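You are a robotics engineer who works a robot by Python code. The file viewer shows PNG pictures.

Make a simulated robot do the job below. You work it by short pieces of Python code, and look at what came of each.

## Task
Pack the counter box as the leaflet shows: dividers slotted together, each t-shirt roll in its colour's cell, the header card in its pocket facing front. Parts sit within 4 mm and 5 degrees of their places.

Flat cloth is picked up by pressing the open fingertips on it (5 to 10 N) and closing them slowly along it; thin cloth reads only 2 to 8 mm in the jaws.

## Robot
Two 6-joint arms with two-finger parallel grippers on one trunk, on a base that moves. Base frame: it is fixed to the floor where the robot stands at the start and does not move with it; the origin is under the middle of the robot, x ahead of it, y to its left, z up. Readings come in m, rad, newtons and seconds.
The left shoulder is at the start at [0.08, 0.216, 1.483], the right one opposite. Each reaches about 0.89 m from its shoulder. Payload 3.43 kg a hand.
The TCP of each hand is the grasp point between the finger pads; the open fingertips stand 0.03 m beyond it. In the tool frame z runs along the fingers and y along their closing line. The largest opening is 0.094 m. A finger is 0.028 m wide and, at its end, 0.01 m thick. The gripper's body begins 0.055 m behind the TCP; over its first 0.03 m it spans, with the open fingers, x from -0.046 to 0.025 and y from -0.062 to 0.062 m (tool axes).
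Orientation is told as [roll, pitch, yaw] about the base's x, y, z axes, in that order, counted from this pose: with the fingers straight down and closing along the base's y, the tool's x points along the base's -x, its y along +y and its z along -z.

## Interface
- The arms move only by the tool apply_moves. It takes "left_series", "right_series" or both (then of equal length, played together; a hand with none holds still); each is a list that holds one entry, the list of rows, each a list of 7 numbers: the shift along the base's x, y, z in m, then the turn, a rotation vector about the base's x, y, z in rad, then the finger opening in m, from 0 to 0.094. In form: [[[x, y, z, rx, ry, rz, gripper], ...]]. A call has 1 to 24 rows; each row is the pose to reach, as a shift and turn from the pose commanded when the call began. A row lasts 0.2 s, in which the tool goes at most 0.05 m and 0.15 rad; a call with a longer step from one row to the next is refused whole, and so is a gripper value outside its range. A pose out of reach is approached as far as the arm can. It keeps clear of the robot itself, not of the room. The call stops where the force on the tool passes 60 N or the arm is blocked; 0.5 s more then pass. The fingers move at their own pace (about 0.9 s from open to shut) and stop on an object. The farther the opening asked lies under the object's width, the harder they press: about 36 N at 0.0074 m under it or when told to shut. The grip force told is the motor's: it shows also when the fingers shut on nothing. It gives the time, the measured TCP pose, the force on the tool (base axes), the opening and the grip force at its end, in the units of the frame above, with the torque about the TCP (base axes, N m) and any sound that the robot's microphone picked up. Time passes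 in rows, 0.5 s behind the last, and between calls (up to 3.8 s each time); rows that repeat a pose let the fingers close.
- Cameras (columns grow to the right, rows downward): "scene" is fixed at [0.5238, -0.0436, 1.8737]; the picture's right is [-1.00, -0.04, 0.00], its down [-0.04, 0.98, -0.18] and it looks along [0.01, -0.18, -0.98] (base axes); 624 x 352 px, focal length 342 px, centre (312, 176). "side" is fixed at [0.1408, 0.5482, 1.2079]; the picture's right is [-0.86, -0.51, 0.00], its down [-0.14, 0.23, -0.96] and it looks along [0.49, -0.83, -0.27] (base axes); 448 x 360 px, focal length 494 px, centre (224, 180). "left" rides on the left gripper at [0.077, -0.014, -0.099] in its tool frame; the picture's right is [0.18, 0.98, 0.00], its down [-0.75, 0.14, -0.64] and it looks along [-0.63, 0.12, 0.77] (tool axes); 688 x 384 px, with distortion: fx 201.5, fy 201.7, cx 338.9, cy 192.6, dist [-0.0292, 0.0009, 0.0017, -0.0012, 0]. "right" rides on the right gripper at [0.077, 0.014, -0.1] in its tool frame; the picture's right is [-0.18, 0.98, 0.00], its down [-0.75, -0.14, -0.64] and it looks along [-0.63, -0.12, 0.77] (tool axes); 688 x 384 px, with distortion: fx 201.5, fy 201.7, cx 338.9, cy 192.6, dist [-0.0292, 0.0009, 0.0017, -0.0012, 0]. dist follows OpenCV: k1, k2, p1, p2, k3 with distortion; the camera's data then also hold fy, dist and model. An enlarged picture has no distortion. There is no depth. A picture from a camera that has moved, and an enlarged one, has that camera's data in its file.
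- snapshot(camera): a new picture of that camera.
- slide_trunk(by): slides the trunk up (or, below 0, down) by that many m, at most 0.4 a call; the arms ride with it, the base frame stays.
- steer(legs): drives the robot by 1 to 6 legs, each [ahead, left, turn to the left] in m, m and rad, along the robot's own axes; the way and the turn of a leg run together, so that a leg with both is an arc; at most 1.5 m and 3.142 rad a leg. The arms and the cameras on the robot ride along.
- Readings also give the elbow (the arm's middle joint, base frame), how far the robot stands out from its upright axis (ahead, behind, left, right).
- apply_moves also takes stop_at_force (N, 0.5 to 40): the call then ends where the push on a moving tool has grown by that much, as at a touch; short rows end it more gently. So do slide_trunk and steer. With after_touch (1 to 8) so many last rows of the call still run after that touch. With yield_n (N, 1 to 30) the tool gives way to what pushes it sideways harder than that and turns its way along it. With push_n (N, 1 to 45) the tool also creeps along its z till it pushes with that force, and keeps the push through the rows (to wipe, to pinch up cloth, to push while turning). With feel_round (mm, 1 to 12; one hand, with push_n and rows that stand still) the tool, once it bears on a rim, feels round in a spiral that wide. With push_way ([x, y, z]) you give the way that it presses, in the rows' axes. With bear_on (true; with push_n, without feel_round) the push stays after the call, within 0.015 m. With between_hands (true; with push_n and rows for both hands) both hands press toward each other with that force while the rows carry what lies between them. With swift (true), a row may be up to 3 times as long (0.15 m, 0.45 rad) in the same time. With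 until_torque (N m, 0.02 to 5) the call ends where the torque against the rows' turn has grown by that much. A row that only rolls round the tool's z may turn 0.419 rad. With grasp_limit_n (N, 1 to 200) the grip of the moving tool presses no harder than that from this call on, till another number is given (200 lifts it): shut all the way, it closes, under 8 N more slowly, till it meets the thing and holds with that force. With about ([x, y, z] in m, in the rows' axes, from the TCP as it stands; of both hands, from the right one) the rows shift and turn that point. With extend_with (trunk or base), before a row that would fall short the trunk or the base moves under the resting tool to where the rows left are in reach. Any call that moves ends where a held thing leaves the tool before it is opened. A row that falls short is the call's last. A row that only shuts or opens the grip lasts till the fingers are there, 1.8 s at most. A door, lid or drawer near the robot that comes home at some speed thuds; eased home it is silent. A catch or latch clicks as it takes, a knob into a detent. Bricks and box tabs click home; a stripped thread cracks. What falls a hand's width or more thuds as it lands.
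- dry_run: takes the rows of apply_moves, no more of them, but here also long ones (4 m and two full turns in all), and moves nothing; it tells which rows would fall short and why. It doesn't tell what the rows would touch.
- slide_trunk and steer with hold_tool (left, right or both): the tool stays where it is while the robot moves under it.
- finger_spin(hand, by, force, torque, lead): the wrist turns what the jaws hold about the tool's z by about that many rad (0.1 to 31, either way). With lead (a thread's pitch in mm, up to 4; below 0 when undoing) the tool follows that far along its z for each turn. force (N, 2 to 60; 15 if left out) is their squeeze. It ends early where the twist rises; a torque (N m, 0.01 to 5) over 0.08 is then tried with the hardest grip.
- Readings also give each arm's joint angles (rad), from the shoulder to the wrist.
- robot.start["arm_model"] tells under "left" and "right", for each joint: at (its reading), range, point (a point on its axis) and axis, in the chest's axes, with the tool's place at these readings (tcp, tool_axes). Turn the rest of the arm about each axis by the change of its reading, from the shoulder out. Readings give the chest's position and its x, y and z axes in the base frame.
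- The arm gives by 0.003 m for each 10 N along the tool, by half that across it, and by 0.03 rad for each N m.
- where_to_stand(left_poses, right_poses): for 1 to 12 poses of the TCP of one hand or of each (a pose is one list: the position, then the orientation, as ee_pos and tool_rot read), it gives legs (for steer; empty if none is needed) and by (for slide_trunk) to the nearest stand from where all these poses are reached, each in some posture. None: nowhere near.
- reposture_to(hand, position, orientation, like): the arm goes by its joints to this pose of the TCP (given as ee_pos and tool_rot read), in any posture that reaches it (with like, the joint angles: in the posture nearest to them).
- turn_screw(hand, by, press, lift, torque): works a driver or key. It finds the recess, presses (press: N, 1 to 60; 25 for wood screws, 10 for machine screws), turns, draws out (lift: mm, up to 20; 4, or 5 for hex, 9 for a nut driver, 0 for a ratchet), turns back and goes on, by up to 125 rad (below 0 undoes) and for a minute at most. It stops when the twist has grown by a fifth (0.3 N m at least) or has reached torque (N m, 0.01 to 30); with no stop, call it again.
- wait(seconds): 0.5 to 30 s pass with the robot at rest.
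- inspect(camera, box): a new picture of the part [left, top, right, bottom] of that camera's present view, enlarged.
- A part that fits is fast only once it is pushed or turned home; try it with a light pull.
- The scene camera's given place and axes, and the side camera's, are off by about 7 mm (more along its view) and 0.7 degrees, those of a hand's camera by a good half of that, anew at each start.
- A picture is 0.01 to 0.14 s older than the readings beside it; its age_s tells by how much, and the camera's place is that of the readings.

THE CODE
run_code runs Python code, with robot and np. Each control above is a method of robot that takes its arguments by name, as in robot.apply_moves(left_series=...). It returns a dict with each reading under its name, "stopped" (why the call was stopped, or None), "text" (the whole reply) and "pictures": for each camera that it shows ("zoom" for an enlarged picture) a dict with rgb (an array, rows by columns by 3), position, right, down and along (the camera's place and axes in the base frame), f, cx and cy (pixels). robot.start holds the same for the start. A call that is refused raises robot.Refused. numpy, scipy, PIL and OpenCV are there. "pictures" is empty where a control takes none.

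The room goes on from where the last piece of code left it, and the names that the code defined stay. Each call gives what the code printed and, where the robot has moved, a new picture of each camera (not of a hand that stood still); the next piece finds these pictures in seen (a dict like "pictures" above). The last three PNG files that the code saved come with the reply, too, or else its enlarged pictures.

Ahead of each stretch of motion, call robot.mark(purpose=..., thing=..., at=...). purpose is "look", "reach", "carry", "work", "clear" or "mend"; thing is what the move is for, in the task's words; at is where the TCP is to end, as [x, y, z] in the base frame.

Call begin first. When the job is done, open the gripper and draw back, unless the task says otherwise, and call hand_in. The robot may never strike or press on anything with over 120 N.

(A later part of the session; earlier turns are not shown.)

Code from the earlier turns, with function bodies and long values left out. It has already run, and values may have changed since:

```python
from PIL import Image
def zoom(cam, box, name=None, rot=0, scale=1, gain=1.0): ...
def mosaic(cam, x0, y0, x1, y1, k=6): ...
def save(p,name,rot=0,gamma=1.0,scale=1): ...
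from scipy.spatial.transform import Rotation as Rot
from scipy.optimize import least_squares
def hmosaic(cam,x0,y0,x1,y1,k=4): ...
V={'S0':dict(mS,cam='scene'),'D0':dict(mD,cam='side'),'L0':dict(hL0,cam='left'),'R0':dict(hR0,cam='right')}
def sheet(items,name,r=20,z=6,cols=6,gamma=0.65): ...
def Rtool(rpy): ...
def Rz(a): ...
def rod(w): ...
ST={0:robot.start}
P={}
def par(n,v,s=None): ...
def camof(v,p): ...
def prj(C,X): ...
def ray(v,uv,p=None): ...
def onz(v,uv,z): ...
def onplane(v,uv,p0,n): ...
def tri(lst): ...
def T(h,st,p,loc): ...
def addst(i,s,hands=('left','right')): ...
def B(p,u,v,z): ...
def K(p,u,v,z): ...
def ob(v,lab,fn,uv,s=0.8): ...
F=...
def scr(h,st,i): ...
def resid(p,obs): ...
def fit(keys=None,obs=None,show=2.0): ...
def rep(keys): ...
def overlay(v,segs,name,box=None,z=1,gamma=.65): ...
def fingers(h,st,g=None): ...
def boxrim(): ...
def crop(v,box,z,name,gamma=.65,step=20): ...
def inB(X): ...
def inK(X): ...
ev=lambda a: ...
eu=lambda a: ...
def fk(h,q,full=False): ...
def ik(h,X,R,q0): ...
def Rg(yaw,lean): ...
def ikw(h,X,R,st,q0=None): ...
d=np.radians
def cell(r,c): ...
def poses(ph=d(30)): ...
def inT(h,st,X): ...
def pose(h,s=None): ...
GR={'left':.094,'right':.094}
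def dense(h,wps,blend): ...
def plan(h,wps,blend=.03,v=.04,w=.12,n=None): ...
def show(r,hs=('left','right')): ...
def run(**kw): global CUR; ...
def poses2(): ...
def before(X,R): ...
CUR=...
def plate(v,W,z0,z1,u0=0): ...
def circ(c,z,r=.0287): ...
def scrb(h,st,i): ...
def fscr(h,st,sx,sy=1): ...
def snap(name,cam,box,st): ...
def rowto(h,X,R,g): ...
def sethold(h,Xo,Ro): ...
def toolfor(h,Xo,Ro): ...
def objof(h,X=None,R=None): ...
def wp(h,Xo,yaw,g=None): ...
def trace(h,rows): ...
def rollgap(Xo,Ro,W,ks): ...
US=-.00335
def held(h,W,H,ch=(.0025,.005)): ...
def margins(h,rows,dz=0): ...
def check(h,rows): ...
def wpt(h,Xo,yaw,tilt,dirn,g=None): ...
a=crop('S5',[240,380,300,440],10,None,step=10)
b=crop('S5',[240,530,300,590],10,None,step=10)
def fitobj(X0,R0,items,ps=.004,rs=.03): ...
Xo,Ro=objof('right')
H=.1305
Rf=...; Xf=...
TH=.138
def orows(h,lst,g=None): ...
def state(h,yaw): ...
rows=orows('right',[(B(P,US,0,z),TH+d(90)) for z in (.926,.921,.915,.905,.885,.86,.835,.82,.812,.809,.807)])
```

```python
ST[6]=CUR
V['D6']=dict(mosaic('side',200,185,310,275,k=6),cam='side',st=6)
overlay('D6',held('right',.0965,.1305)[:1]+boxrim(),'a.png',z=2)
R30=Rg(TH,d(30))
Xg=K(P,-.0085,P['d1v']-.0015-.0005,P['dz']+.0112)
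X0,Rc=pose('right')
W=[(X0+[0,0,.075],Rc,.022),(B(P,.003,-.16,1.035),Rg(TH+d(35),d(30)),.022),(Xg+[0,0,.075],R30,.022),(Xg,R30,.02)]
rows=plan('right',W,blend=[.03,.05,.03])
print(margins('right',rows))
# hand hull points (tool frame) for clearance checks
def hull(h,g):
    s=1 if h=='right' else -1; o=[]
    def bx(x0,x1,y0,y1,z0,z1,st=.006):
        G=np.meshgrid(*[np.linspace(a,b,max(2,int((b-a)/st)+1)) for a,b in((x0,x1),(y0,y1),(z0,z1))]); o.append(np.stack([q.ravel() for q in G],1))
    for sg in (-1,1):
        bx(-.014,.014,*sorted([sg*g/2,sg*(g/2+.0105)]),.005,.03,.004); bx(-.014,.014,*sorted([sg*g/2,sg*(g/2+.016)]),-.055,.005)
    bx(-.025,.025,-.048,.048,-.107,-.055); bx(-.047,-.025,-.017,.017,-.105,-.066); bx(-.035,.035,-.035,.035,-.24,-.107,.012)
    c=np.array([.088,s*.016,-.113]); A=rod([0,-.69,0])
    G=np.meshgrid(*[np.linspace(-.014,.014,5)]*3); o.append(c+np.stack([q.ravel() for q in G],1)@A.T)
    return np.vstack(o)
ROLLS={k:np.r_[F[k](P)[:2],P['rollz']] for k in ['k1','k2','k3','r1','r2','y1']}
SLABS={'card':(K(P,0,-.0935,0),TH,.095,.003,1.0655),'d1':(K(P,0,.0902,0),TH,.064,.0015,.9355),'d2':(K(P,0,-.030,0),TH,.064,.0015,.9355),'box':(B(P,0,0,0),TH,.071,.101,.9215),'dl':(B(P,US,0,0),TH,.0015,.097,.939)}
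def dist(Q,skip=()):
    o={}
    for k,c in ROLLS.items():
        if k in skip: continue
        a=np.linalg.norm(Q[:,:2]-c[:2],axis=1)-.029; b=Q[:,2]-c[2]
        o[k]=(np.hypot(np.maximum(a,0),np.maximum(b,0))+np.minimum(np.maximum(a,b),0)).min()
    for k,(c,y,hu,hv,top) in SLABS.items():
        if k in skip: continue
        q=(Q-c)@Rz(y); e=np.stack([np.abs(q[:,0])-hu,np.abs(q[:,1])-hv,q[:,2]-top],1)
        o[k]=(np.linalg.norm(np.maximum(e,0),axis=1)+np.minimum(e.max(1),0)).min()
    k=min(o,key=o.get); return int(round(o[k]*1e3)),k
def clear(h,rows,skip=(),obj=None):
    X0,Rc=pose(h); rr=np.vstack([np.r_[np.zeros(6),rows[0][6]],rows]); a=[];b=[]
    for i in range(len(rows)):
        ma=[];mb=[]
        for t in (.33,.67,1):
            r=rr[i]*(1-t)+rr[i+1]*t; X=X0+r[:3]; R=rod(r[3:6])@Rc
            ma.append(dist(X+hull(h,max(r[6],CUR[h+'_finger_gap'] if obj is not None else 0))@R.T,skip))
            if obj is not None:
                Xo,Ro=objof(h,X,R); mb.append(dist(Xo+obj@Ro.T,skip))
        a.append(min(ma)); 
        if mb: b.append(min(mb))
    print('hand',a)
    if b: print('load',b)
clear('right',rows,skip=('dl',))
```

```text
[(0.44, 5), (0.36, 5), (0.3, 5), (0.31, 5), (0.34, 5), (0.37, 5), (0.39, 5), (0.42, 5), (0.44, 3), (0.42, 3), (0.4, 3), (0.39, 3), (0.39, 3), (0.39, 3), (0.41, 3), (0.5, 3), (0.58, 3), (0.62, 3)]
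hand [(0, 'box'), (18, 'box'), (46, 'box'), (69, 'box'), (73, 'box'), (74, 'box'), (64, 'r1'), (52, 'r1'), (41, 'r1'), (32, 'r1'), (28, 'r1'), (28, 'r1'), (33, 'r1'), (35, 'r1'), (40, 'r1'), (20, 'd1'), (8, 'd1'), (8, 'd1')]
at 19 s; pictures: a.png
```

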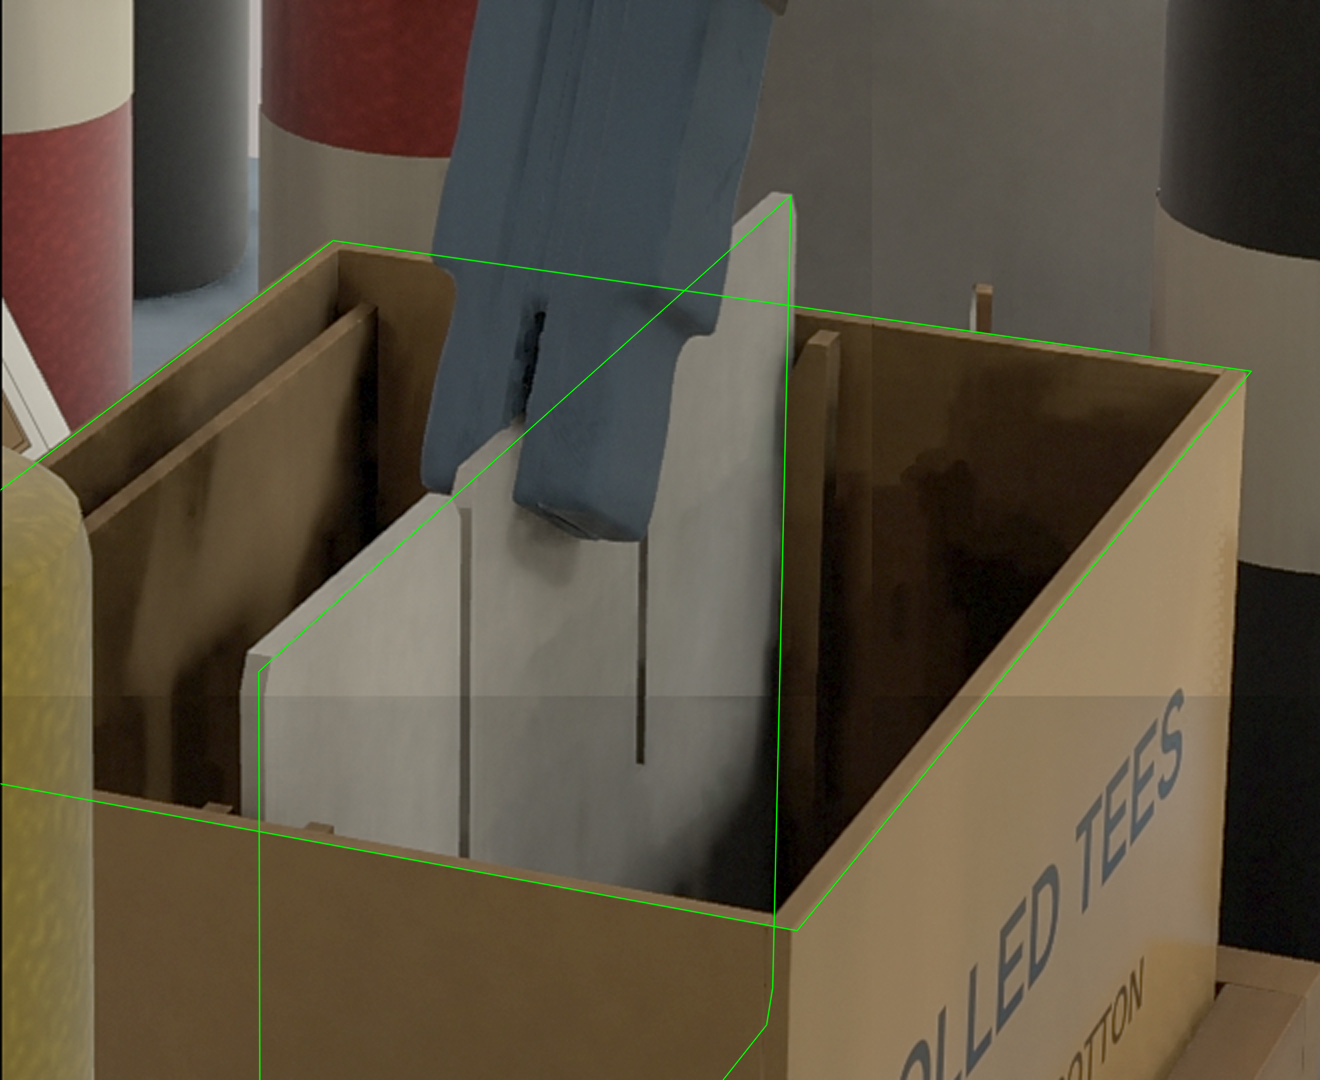

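```python
robot.mark(purpose='clear',thing='long divider',at=(X0+[0,0,.075]).round(4).tolist())
run(right=[[0,0,0,0,0,0,.02]])
X0,Rc=pose('right')
W=[(X0+[0,0,.075],Rc,.02),(B(P,.003,-.16,1.035),Rg(TH+d(35),d(30)),.02),(Xg+[0,0,.075],R30,.02),(Xg,R30,.02)]
rows=plan('right',W,blend=[.03,.05,.03]); check('right',rows)
robot.mark(purpose='reach',thing='first cross divider',at=Xg.round(4).tolist())
run(right=rows); print(inK(pose('right')[0]),inK(Xg))
ST[7]=CUR
V['D7']=dict(mosaic('side',200,185,310,275,k=6),cam='side',st=7)
V['S7']=dict(mosaic('scene',285,180,365,280),cam='scene',st=7)
crop('D7',[0,0,660,540],2.2,'a.png',step=50); crop('S7',[30,30,450,560],2.6,'b.png',step=50)
```

```text
t 20.7 stopped: None
right [0.4836, -0.0917, 0.9501] [0.011, -0.519, 1.702] F [-0.5, -0.5, -0.2] M [-0.03, 0.0, 0.0] gap 0.0199 0.1 q [-0.264, 0.059, 0.0, 1.646, 0.492, -1.538, -1.216]
left_mean force: [0.17, 0.02, -0.01] | right_mean force: [-0.16, -0.31, 0.46] | right joints allow a turn about the tool's z of: [4.189, -1.745] | trunk travel left (down, up): [-0.814, 0.026] | robot x, y, heading: [0.0391, -0.1646, 0.204] | chest position: [0.0406, -0.1669, 1.482]
right 18 rows; min margin (0.3, 5) | dry: every row is in reach
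t 24.8 stopped: None
right [0.5286, -0.3448, 0.9446] [-0.002, -0.527, 0.14] F [-0.9, 0.0, -0.4] M [0.0, 0.0, -0.03] gap 0.0199 0.1 q [0.185, -0.25, 0.0, 1.937, 0.065, -1.164, -0.134]
right joints allow a turn about the tool's z of: [3.142, -2.793] | trunk travel left (down, up): [-0.814, 0.026] | robot x, y, heading: [0.039, -0.1646, 0.204] | chest position: [0.0403, -0.167, 1.482]
[ -8.4  88.6 944.6] [ -8.5  89.7 946.6]
at 25 s; pictures: scene, right, side, a.png, b.png
```

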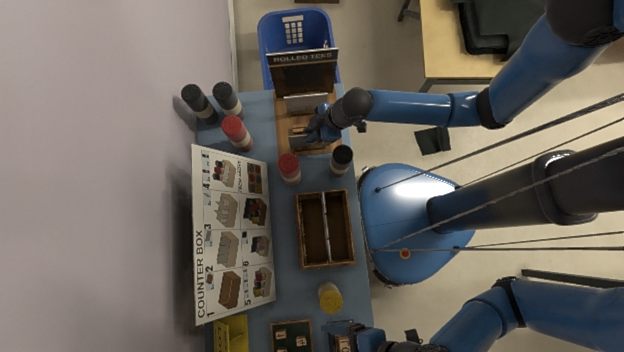

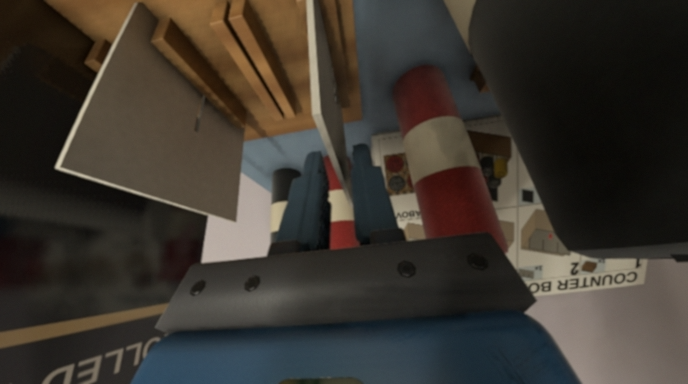

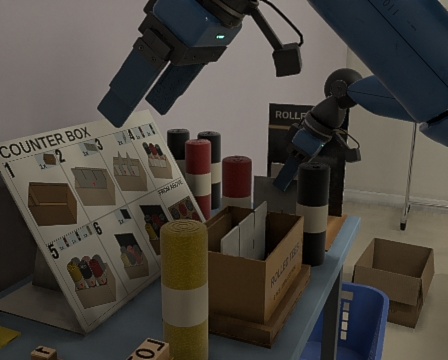

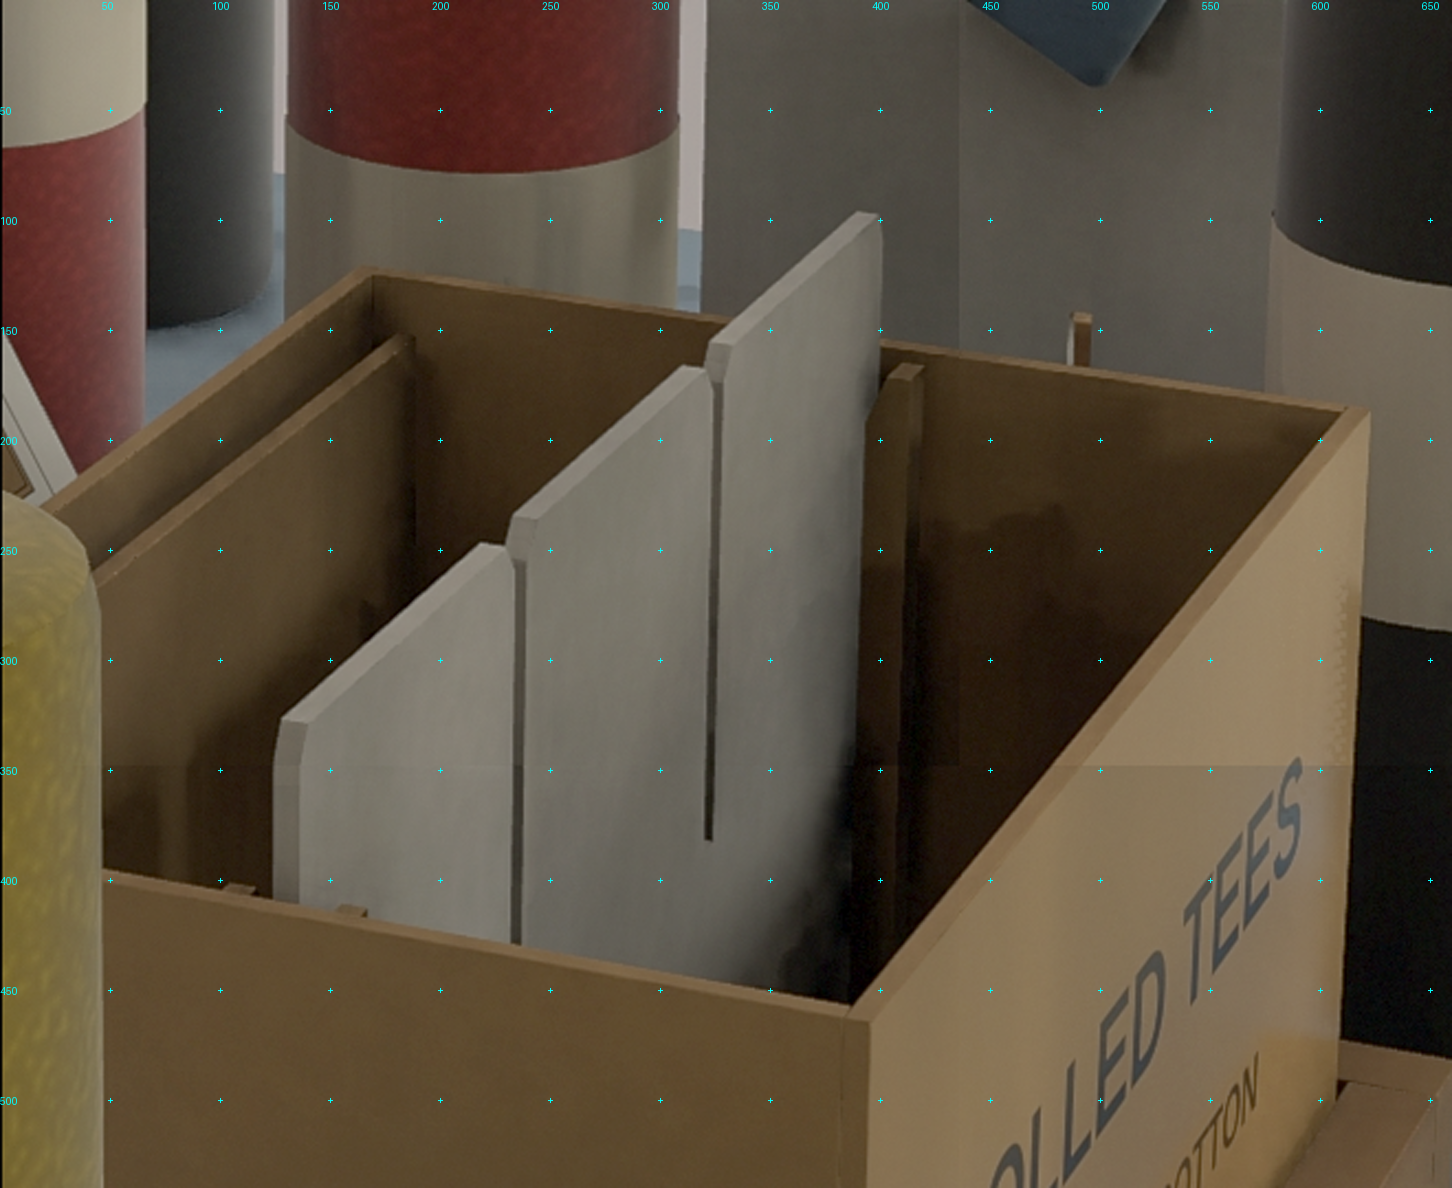

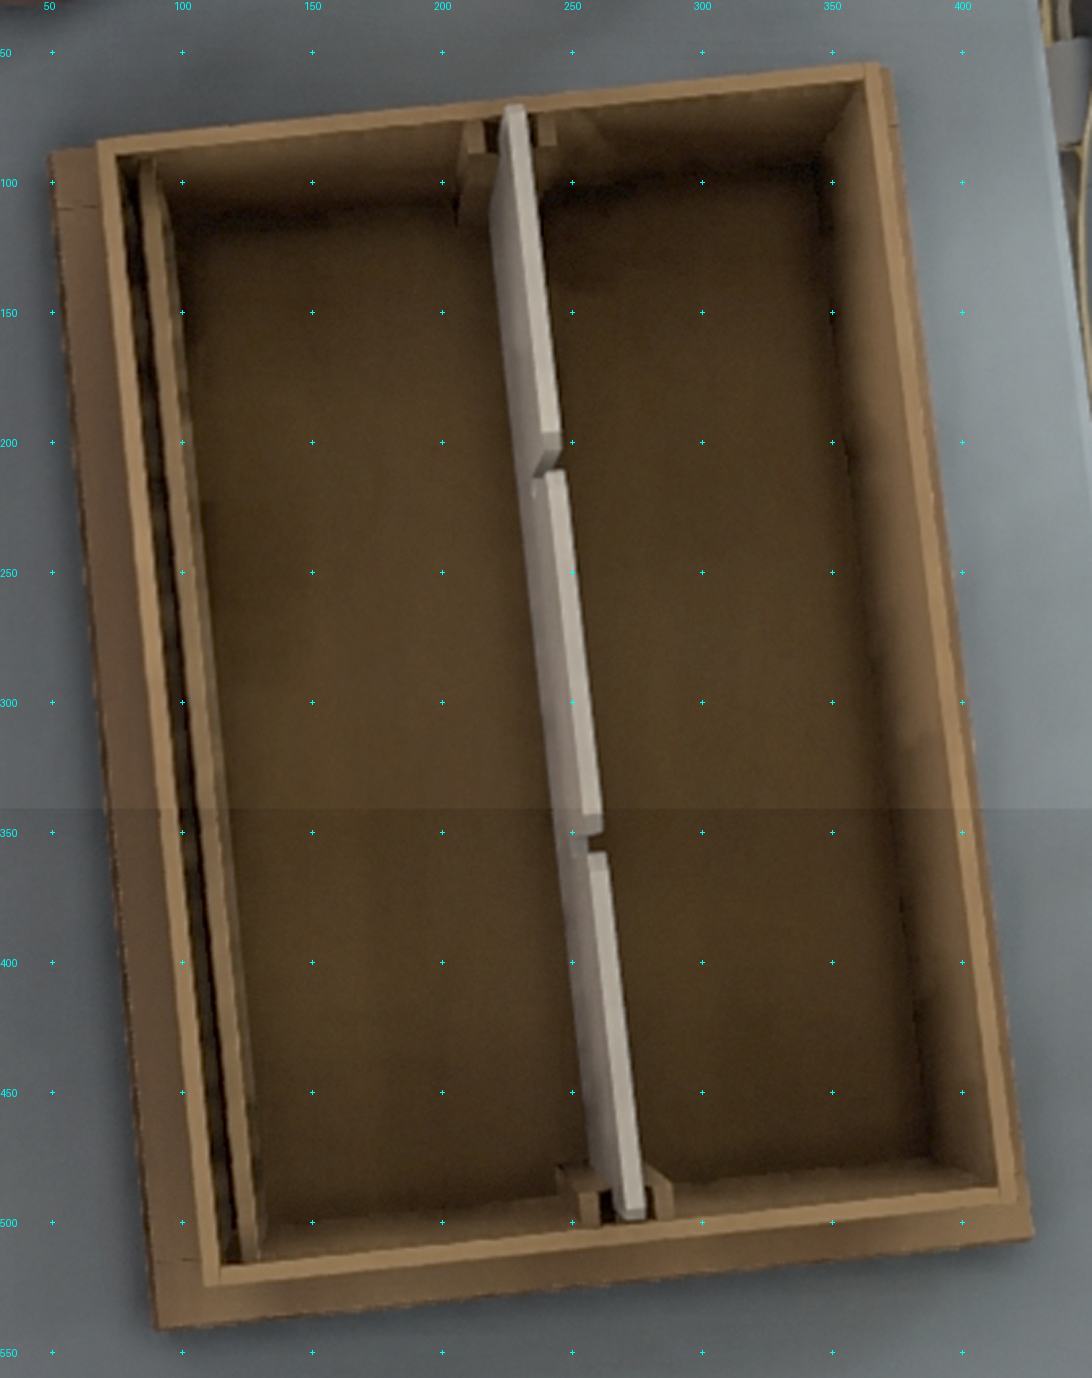

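```python
def c7(x,y): return (30+x/2.6,30+y/2.6)
def e7(x,y): return (x/2.2,y/2.2)
Xl,Rl=fitobj(B(P,US,0,.8085),Rz(TH+d(90)),[('S7',(-.0942,0,H),c7(514,104)),('S7',(-.0377,0,H),c7(551,432)),('S7',(.0283,0,H),c7(592,814)),('S7',(.0313,0,H-.005),c7(593,834)),('S7',(.0347,0,H-.005),c7(596,853)),('S7',(.0942,0,H),c7(635,1208)),
('D7',(.0942,.0015,H),e7(307,721)),('D7',(.0942,-.0015,H),e7(281,717)),('D7',(-.0942,.0015,H),e7(879,214)),('D7',(.0283,.0015,H),e7(538,518)),('D7',(-.0377,.0015,H),e7(731,345))])
print('long',inB(Xl),Rot.from_matrix(Rz(-TH-d(90))@Rl).as_rotvec().round(4),[inB(Xl+Rl@[s*.033,0,H]) for s in (1,-1)])
bW,bL=P['bW'],P['bL']
Xb,Rb=fitobj(B(P,0,0,P['bz']),Rz(P['byaw']),[('S7',(bW,-bL,0),c7(97,140)),('S7',(-bW,-bL,0),c7(880,62)),('S7',(bW,bL,0),c7(204,1286)),('S7',(-bW,bL,0),c7(1018,1202)),('D7',(-bW,-bL,0),e7(1371,409)),('D7',(-bW,bL,0),e7(871,1023)),('D7',(bW,-bL,0),e7(362,266))],rs=.003)
print('box',inB(Xb),Rot.from_matrix(Rz(-TH)@Rb).as_rotvec().round(4))
r1_=rowto('right',Xg,R30,.012); r2_=r1_.copy(); r2_[6]=0
run(right=[r1_,r2_]); print(inK(pose('right')[0]))
sethold('right',K(P,0,P['d1v']-.0015,P['rz']),Rz(TH))
del SLABS['d1']
def platepts(W,H): G=np.meshgrid(np.linspace(-W,W,30),[0],np.linspace(0,H,20)); return np.stack([q.ravel() for q in G],1)
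Xo,Ro=objof('right')
W=[wp('right',Xo+[0,0,.2],TH),wp('right',B(P,US+.0005,.033,1.005),TH),wp('right',B(P,US+.0005,.033,.945),TH)]
rows=plan('right',W,blend=[.035,.05]); print(margins('right',rows)); clear('right',rows,obj=platepts(.064,.13))
```

```text
res [ 0.7  3.8 -0.3  0.2 -0.4 -0.  -0.4 -0.9 -0.8 -0.5 -0.8 -1.1  0.6  0.
  0.6 -0.  -0.  -0.  -0.6  0.   0.7 -0.4] sd [ 2.5  0.4  0.1  2.7 18.9  1. ]
long [ -4.4  -1.  810. ] [ 0.0108  0.0001 -0.0004] [array([ -2.9,  32. , 940.5]), array([ -3. , -34. , 940.5])]
res [ 0.6  0.1 -0.8  0.1  0.4  0.1 -0.6 -0.1  0.2 -0.   0.  -0.   0.1 -0.1] sd [0.1 0.1 0.1 1.3 1.6 0.8]
box [ 7.000e-01 -1.000e-01  9.212e+02] [0.0006 0.0006 0.0004]
t 25.6 stopped: None
right [0.5281, -0.3433, 0.9459] [-0.002, -0.527, 0.14] F [-0.4, 0.0, 0.3] M [0.03, 0.01, 0.01] gap 0.0018 35.7 q [0.18, -0.253, 0.0, 1.946, 0.061, -1.173, -0.129]
right joints allow a turn about the tool's z of: [3.142, -2.793] | trunk travel left (down, up): [-0.814, 0.026] | robot x, y, heading: [0.039, -0.1646, 0.204] | chest position: [0.0405, -0.167, 1.482]
[ -8.7  90.2 945.9]
[(0.58, 3), (0.51, 3), (0.4, 3), (0.31, 3), (0.23, 3), (0.15, 3), (0.12, 3), (0.13, 3), (0.13, 5), (0.12, 5), (0.11, 5), (0.09, 5), (0.09, 5), (0.15, 5), (0.22, 5), (0.26, 5)]
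hand [(11, 'k1'), (17, 'k1'), (42, 'k1'), (68, 'r1'), (89, 'r1'), (113, 'k1'), (131, 'k1'), (129, 'k1'), (129, 'k1'), (131, 'k1'), (141, 'k1'), (158, 'k1'), (173, 'dl'), (152, 'dl'), (127, 'dl'), (114, 'dl')]
load [(55, 'k1'), (55, 'k1'), (55, 'k1'), (55, 'k1'), (55, 'k1'), (49, 'k1'), (20, 'k1'), (14, 'k1'), (14, 'k1'), (18, 'r1'), (51, 'r1'), (66, 'dl'), (64, 'dl'), (44, 'dl'), (19, 'dl'), (6, 'dl')]
at 26 s; pictures: scene, right, side
```

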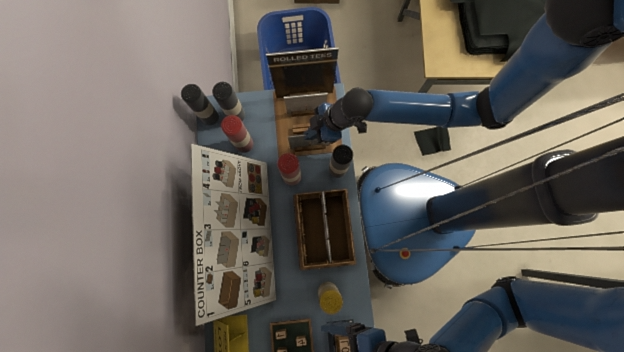

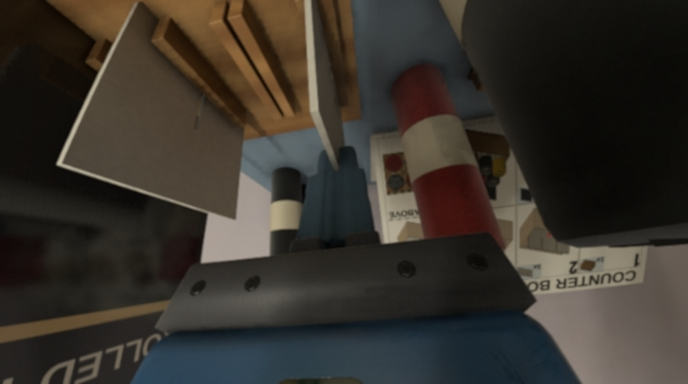

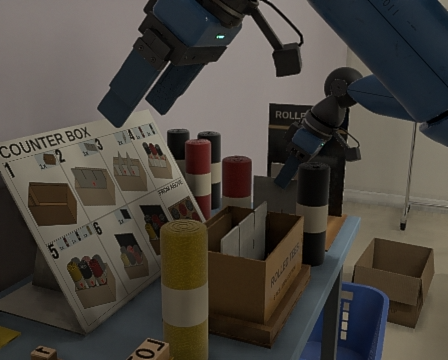

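```python
print('floor',inB(onplane('R5',(928/1.3,243/1.3),B(P,0,.0975,0),ev(TH))),inB(onplane('R5',(720/1.3,272/1.3),B(P,0,.0915,0),ev(TH))),inB(onplane('L0',(1650,581),B(P,.061,0,0),eu(TH))),inB(onplane('L0',(1668,420),B(P,0,.0915,0),ev(TH))))
U2=-.0028; VS=(.0325,-.0335)
W=[wp('right',Xo+[0,0,.203],TH),wp('right',B(P,U2,VS[0],1.005),TH),wp('right',B(P,U2,VS[0],.947),TH)]
rows=plan('right',W,blend=[.035,.05]); check('right',rows)
robot.mark(purpose='carry',thing='first cross divider',at=wp('right',B(P,U2,VS[0],.809),TH)[0].round(4).tolist())
run(right=rows); state('right',TH)
ST[8]=CUR
V['D8']=dict(mosaic('side',190,120,310,265,k=6),cam='side',st=8)
V['S8']=dict(mosaic('scene',285,205,365,280),cam='scene',st=8)
def slotl(h):
    Xo,Ro=objof(h); return [[Xo+Ro@np.array([a,.0015,z]) for a,z in [(-.0047,0),(-.0017,.005),(-.0017,.0653),(.0017,.0653),(.0017,.005),(.0047,0)]]]
hd=held('right',.0639,.1305)[:1]+slotl('right')
overlay('D8',hd,'a.png',z=1.6); overlay('S8',hd,'b.png',z=2.5)
```

```text
floor [-68.7  97.5 810.3] [ -8.7  91.5 811.3] [ 61.   99.7 811.2] [-10.4  91.5 811.7]
right 16 rows; min margin (0.09, 5) | dry: every row is in reach
t 29.3 stopped: None
right [0.4669, -0.0505, 1.0885] [-0.002, -0.527, 0.14] F [0.5, 0.6, 0.1] M [0.01, 0.0, -0.03] gap 0.0018 36.7 q [-0.771, 0.101, 0.0, 2.039, -0.389, -1.756, 0.684]
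right joints allow a turn about the tool's z of: [2.269, -3.665] | trunk travel left (down, up): [-0.814, 0.026] | robot x, y, heading: [0.039, -0.1647, 0.204] | chest position: [0.0405, -0.167, 1.482]
obj [-3.5, 33.2, 947.5] [ 0.  0. -0.]
at 29 s; pictures: scene, right, side, a.png, b.png
```

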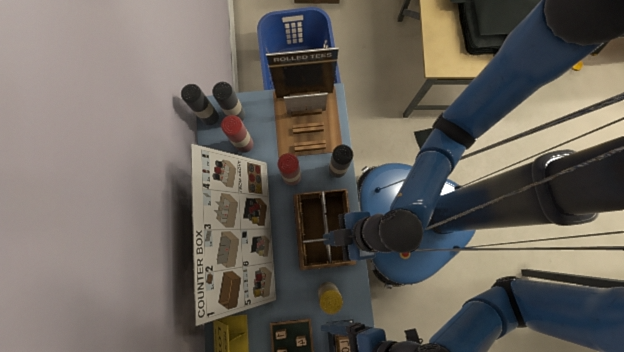

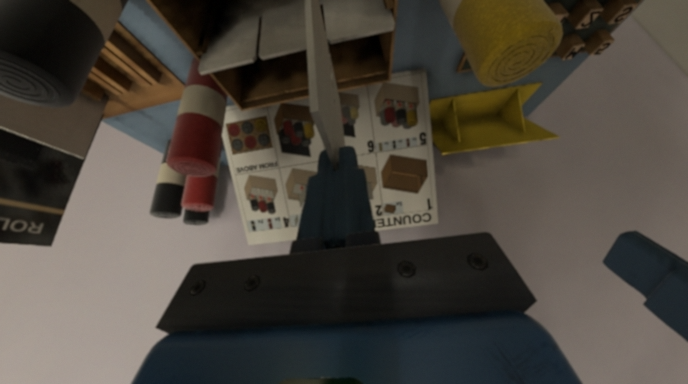

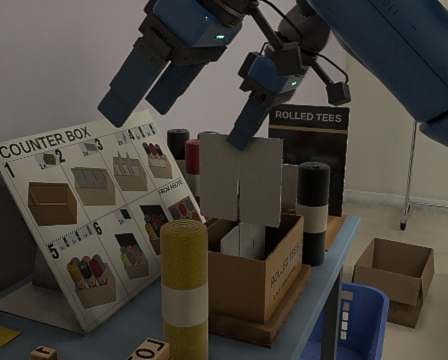

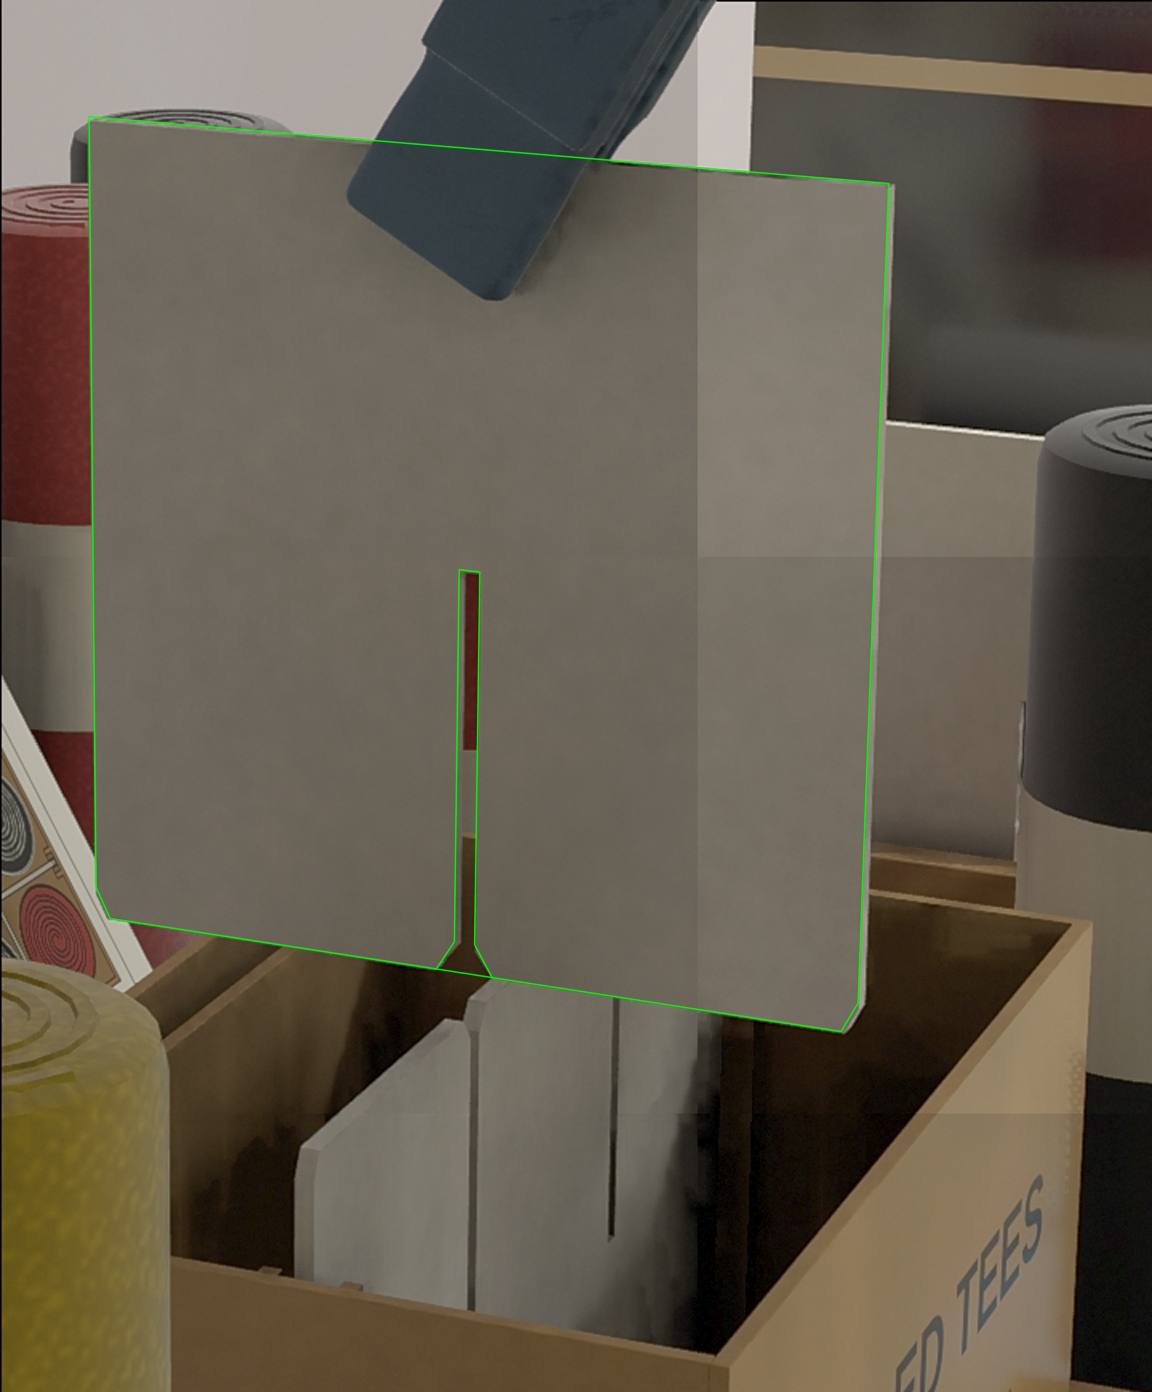

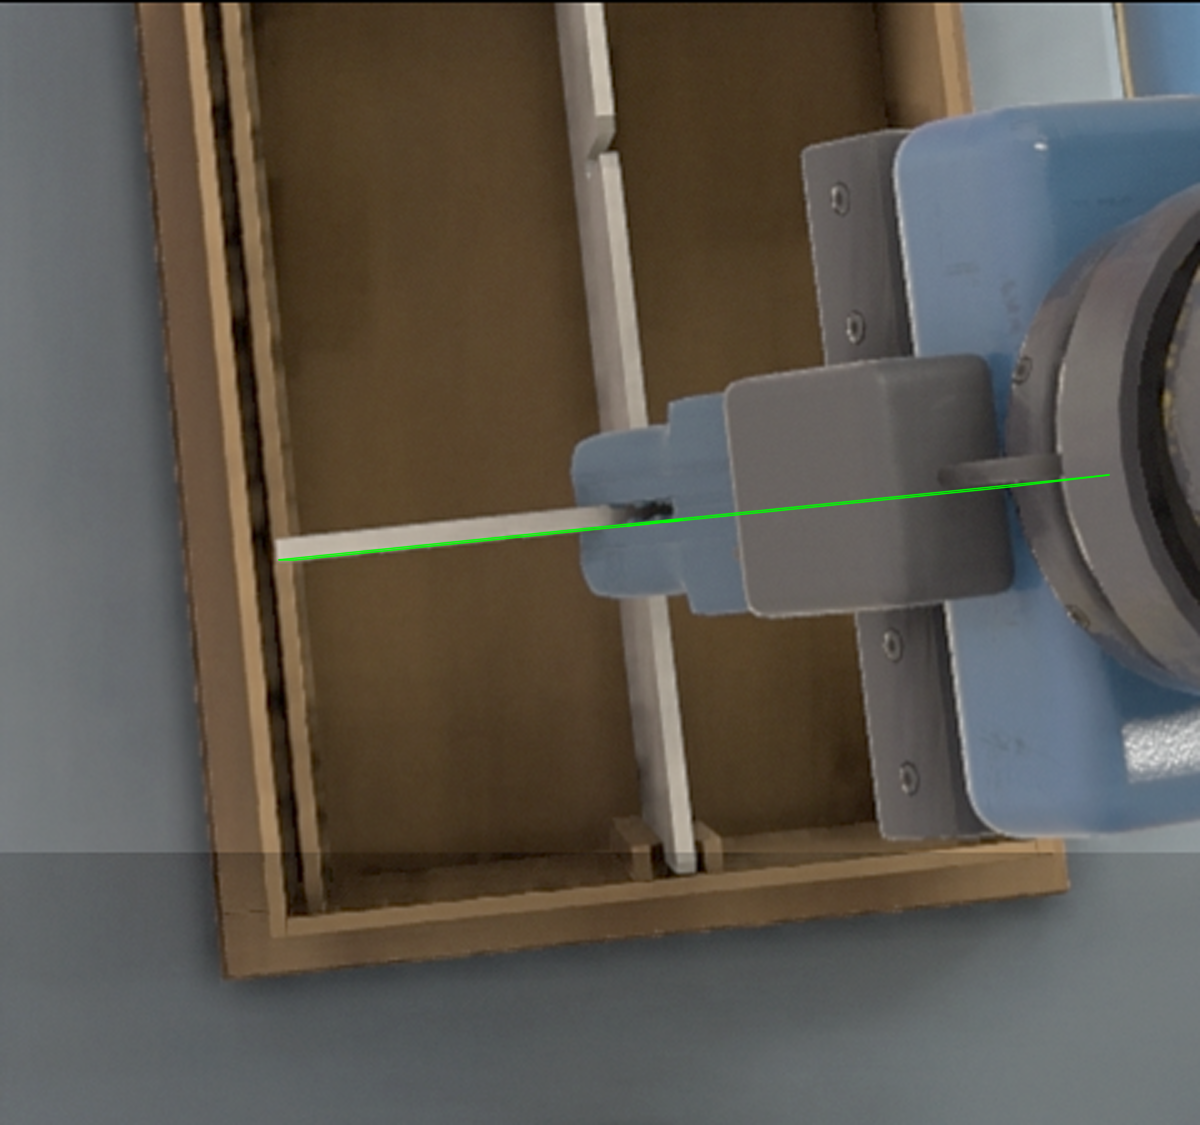

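```python
rows=orows('right',[(B(P,U2,VS[0],z),TH) for z in (.944,.939,.933,.925,.91,.89,.875,.86,.84,.822,.814,.811,.8085)])
check('right',rows)
run(right=rows,stop_at_force=10); state('right',TH)
```

```text
right 13 rows; min margin (0.26, 5) | dry: every row is in reach
t 35.1 stopped: stopped in row 11 (right hand): the force on the tool changed by as much as was asked; the commanded pose now lies on the row's line, as far along as the tool got
right [0.4681, -0.0511, 0.9689] [-0.004, -0.527, 0.138] F [0.0, 0.0, 1.5] M [-0.01, 0.0, 0.01] gap 0.0018 35.9 q [-0.768, 0.016, 0.0, 1.754, -0.386, -1.412, 0.82]
right joints allow a turn about the tool's z of: [2.094, -3.665] | trunk travel left (down, up): [-0.814, 0.026] | robot x, y, heading: [0.0391, -0.1646, 0.204] | chest position: [0.0406, -0.1668, 1.4819] | stopped in row 11 (right hand): the force on the tool changed by as much as was asked; the commanded pose now lies on the row's line, as far along as the tool got
obj [-2.4, 32.2, 827.9] [-0.0017 -0.     -0.003 ]
at 35 s; pictures: scene, right, side
```

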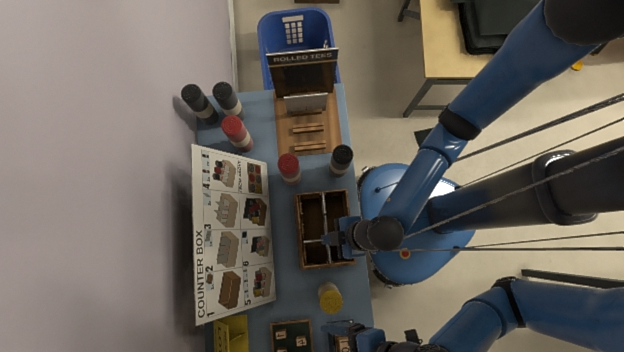

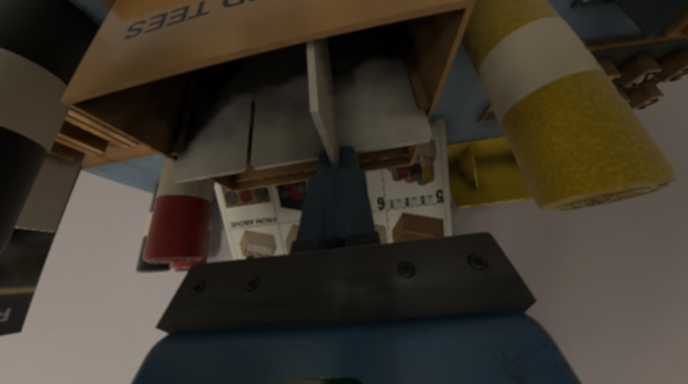

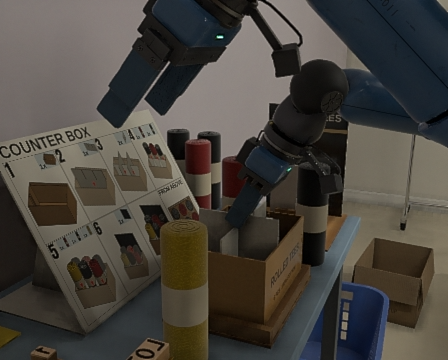

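```python
ST[9]=CUR
V['D9']=dict(mosaic('side',190,185,310,275,k=6),cam='side',st=9)
V['R9']=dict(hmosaic('right',200,20,460,200,4),cam='right',st=9)
V['S9']=dict(mosaic('scene',285,180,365,280),cam='scene',st=9)
hd=held('right',.0639,.130)[:1]+slotl('right')
overlay('D9',hd,'a.png',z=1.8); overlay('R9',[],'b.png',z=1.3,gamma=.45); overlay('S9',[],'c.png',z=2)
```

```text
at 35 s; pictures: a.png, b.png, c.png
```

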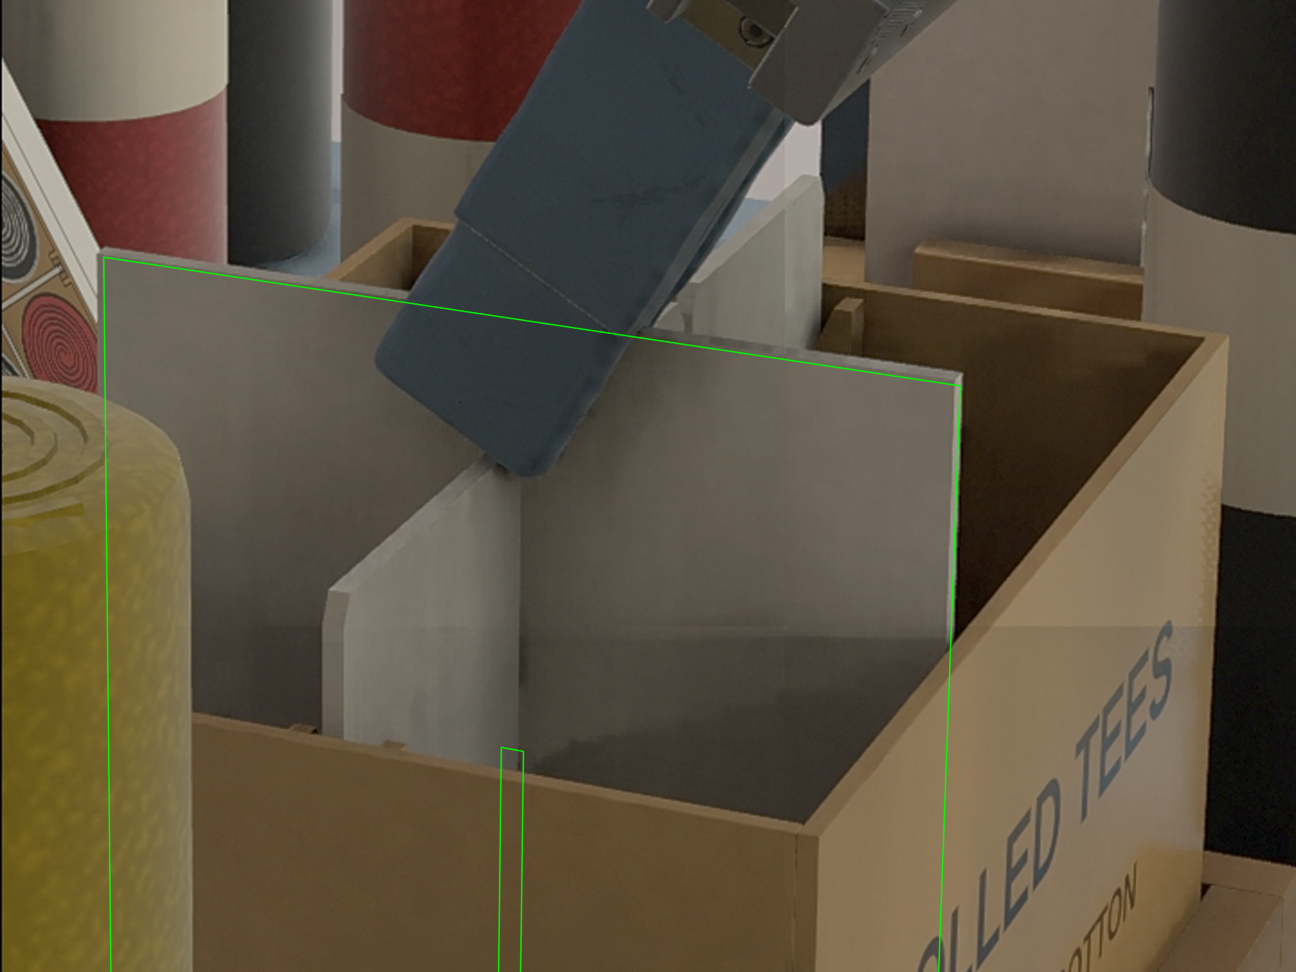

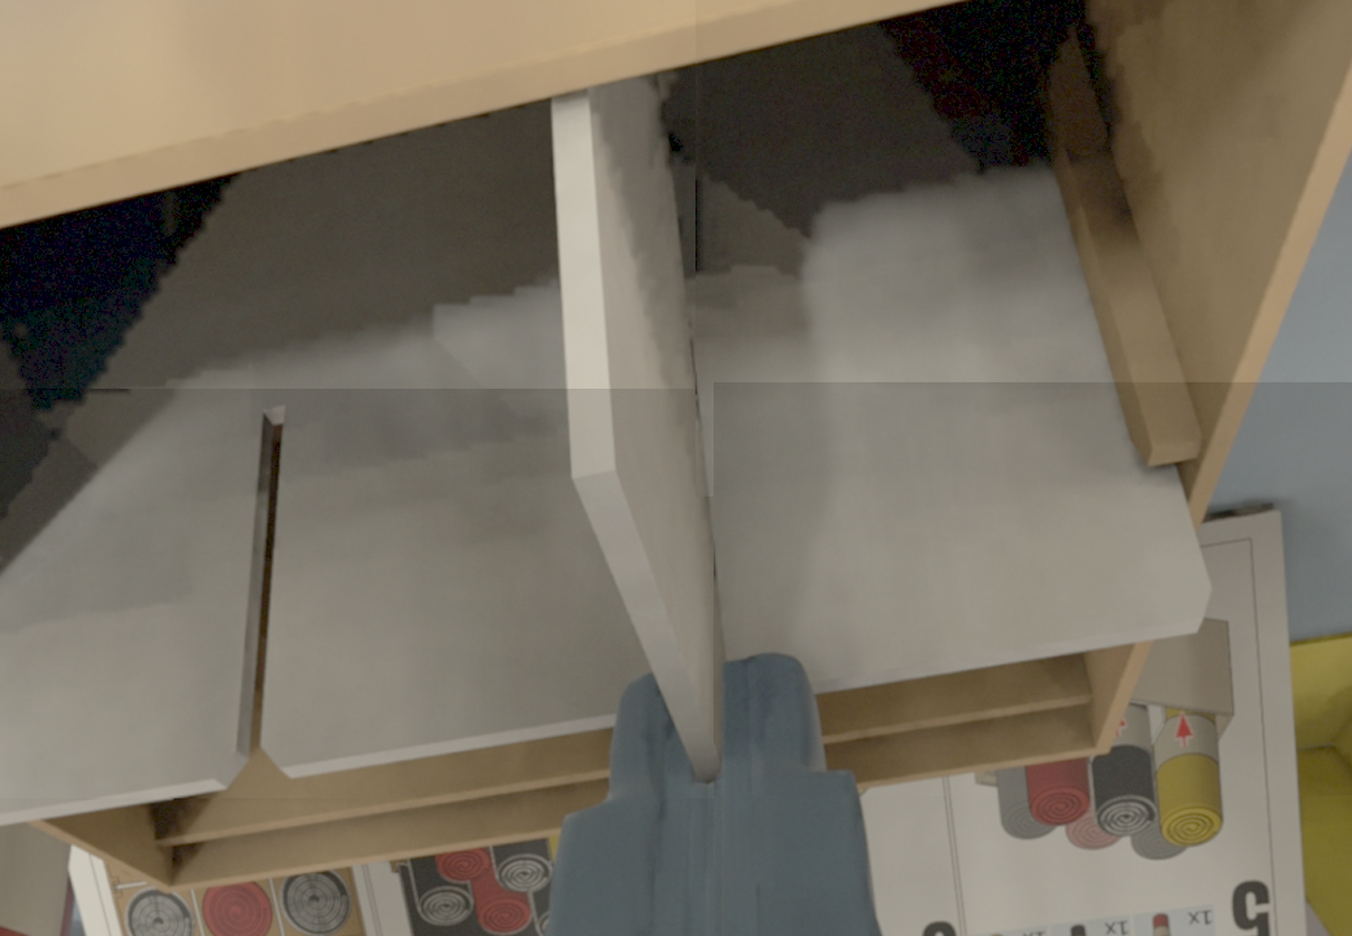

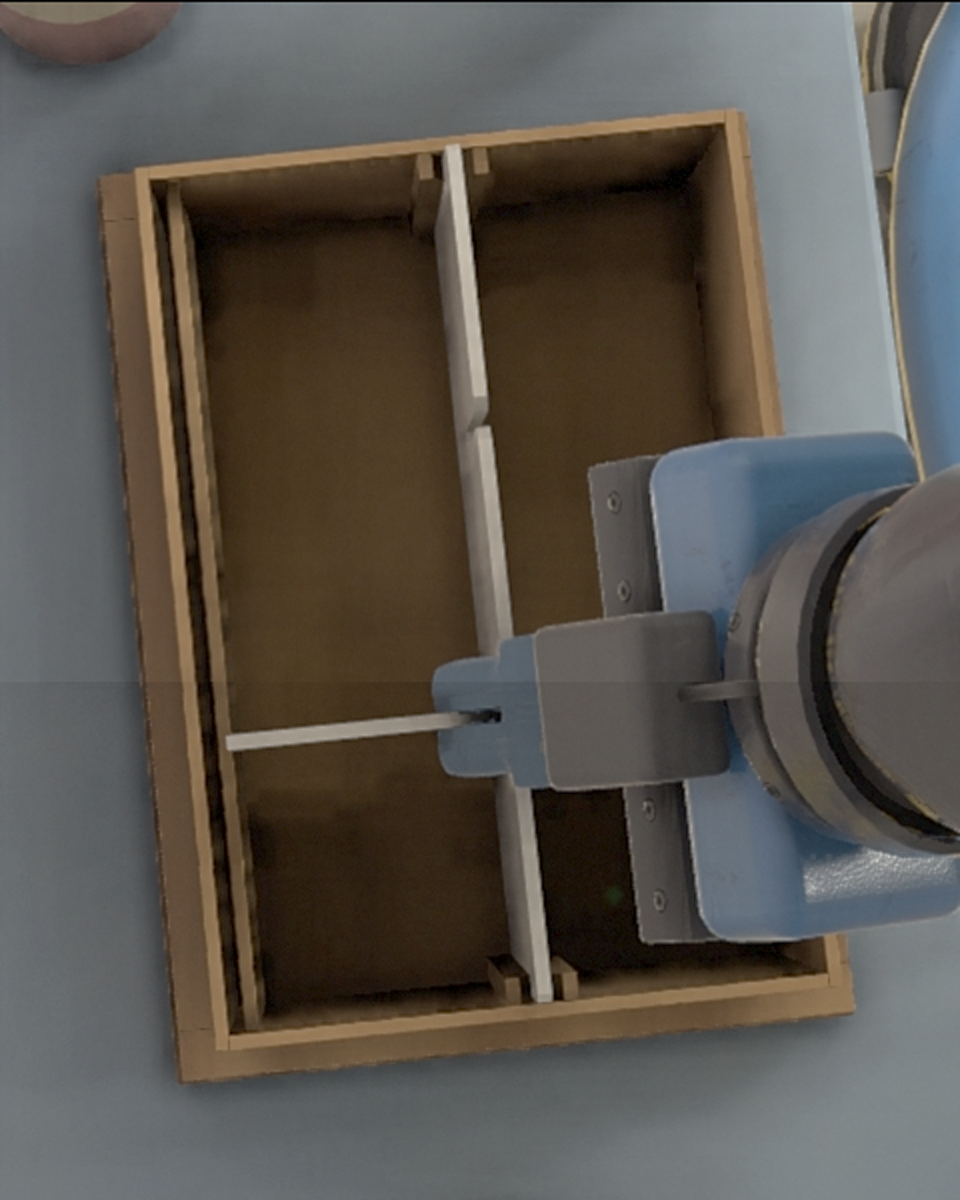

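```python
robot.mark(purpose='clear',thing='first cross divider',at=(pose('right')[0]+[0,0,.001]).round(4).tolist())
run(right=[[0,0,.001,0,0,0,0],[0,0,.001,0,0,0,.02]])
ST[10]=CUR
V['D10']=dict(mosaic('side',190,185,310,275,k=6),cam='side',st=10)
def bplate(v,z0=.8105): return [B(P,U2+a,v,z) for a,z in [(-.0639,z0),(-.0639,z0+.13),(.0639,z0+.13),(.0639,z0)]]
overlay('D10',[bplate(VS[0]+.0015)],'a.png',z=1.8)
```

```text
t 35.9 stopped: None
right [0.4674, -0.052, 0.9715] [-0.002, -0.527, 0.14] F [0.5, -0.5, -0.9] M [-0.01, 0.0, 0.0] gap 0.0198 0.0 q [-0.768, 0.016, 0.0, 1.758, -0.386, -1.414, 0.82]
right joints allow a turn about the tool's z of: [2.094, -3.665] | trunk travel left (down, up): [-0.814, 0.026] | robot x, y, heading: [0.039, -0.1646, 0.204] | chest position: [0.0402, -0.167, 1.482]
at 36 s; pictures: scene, right, side, a.png
```

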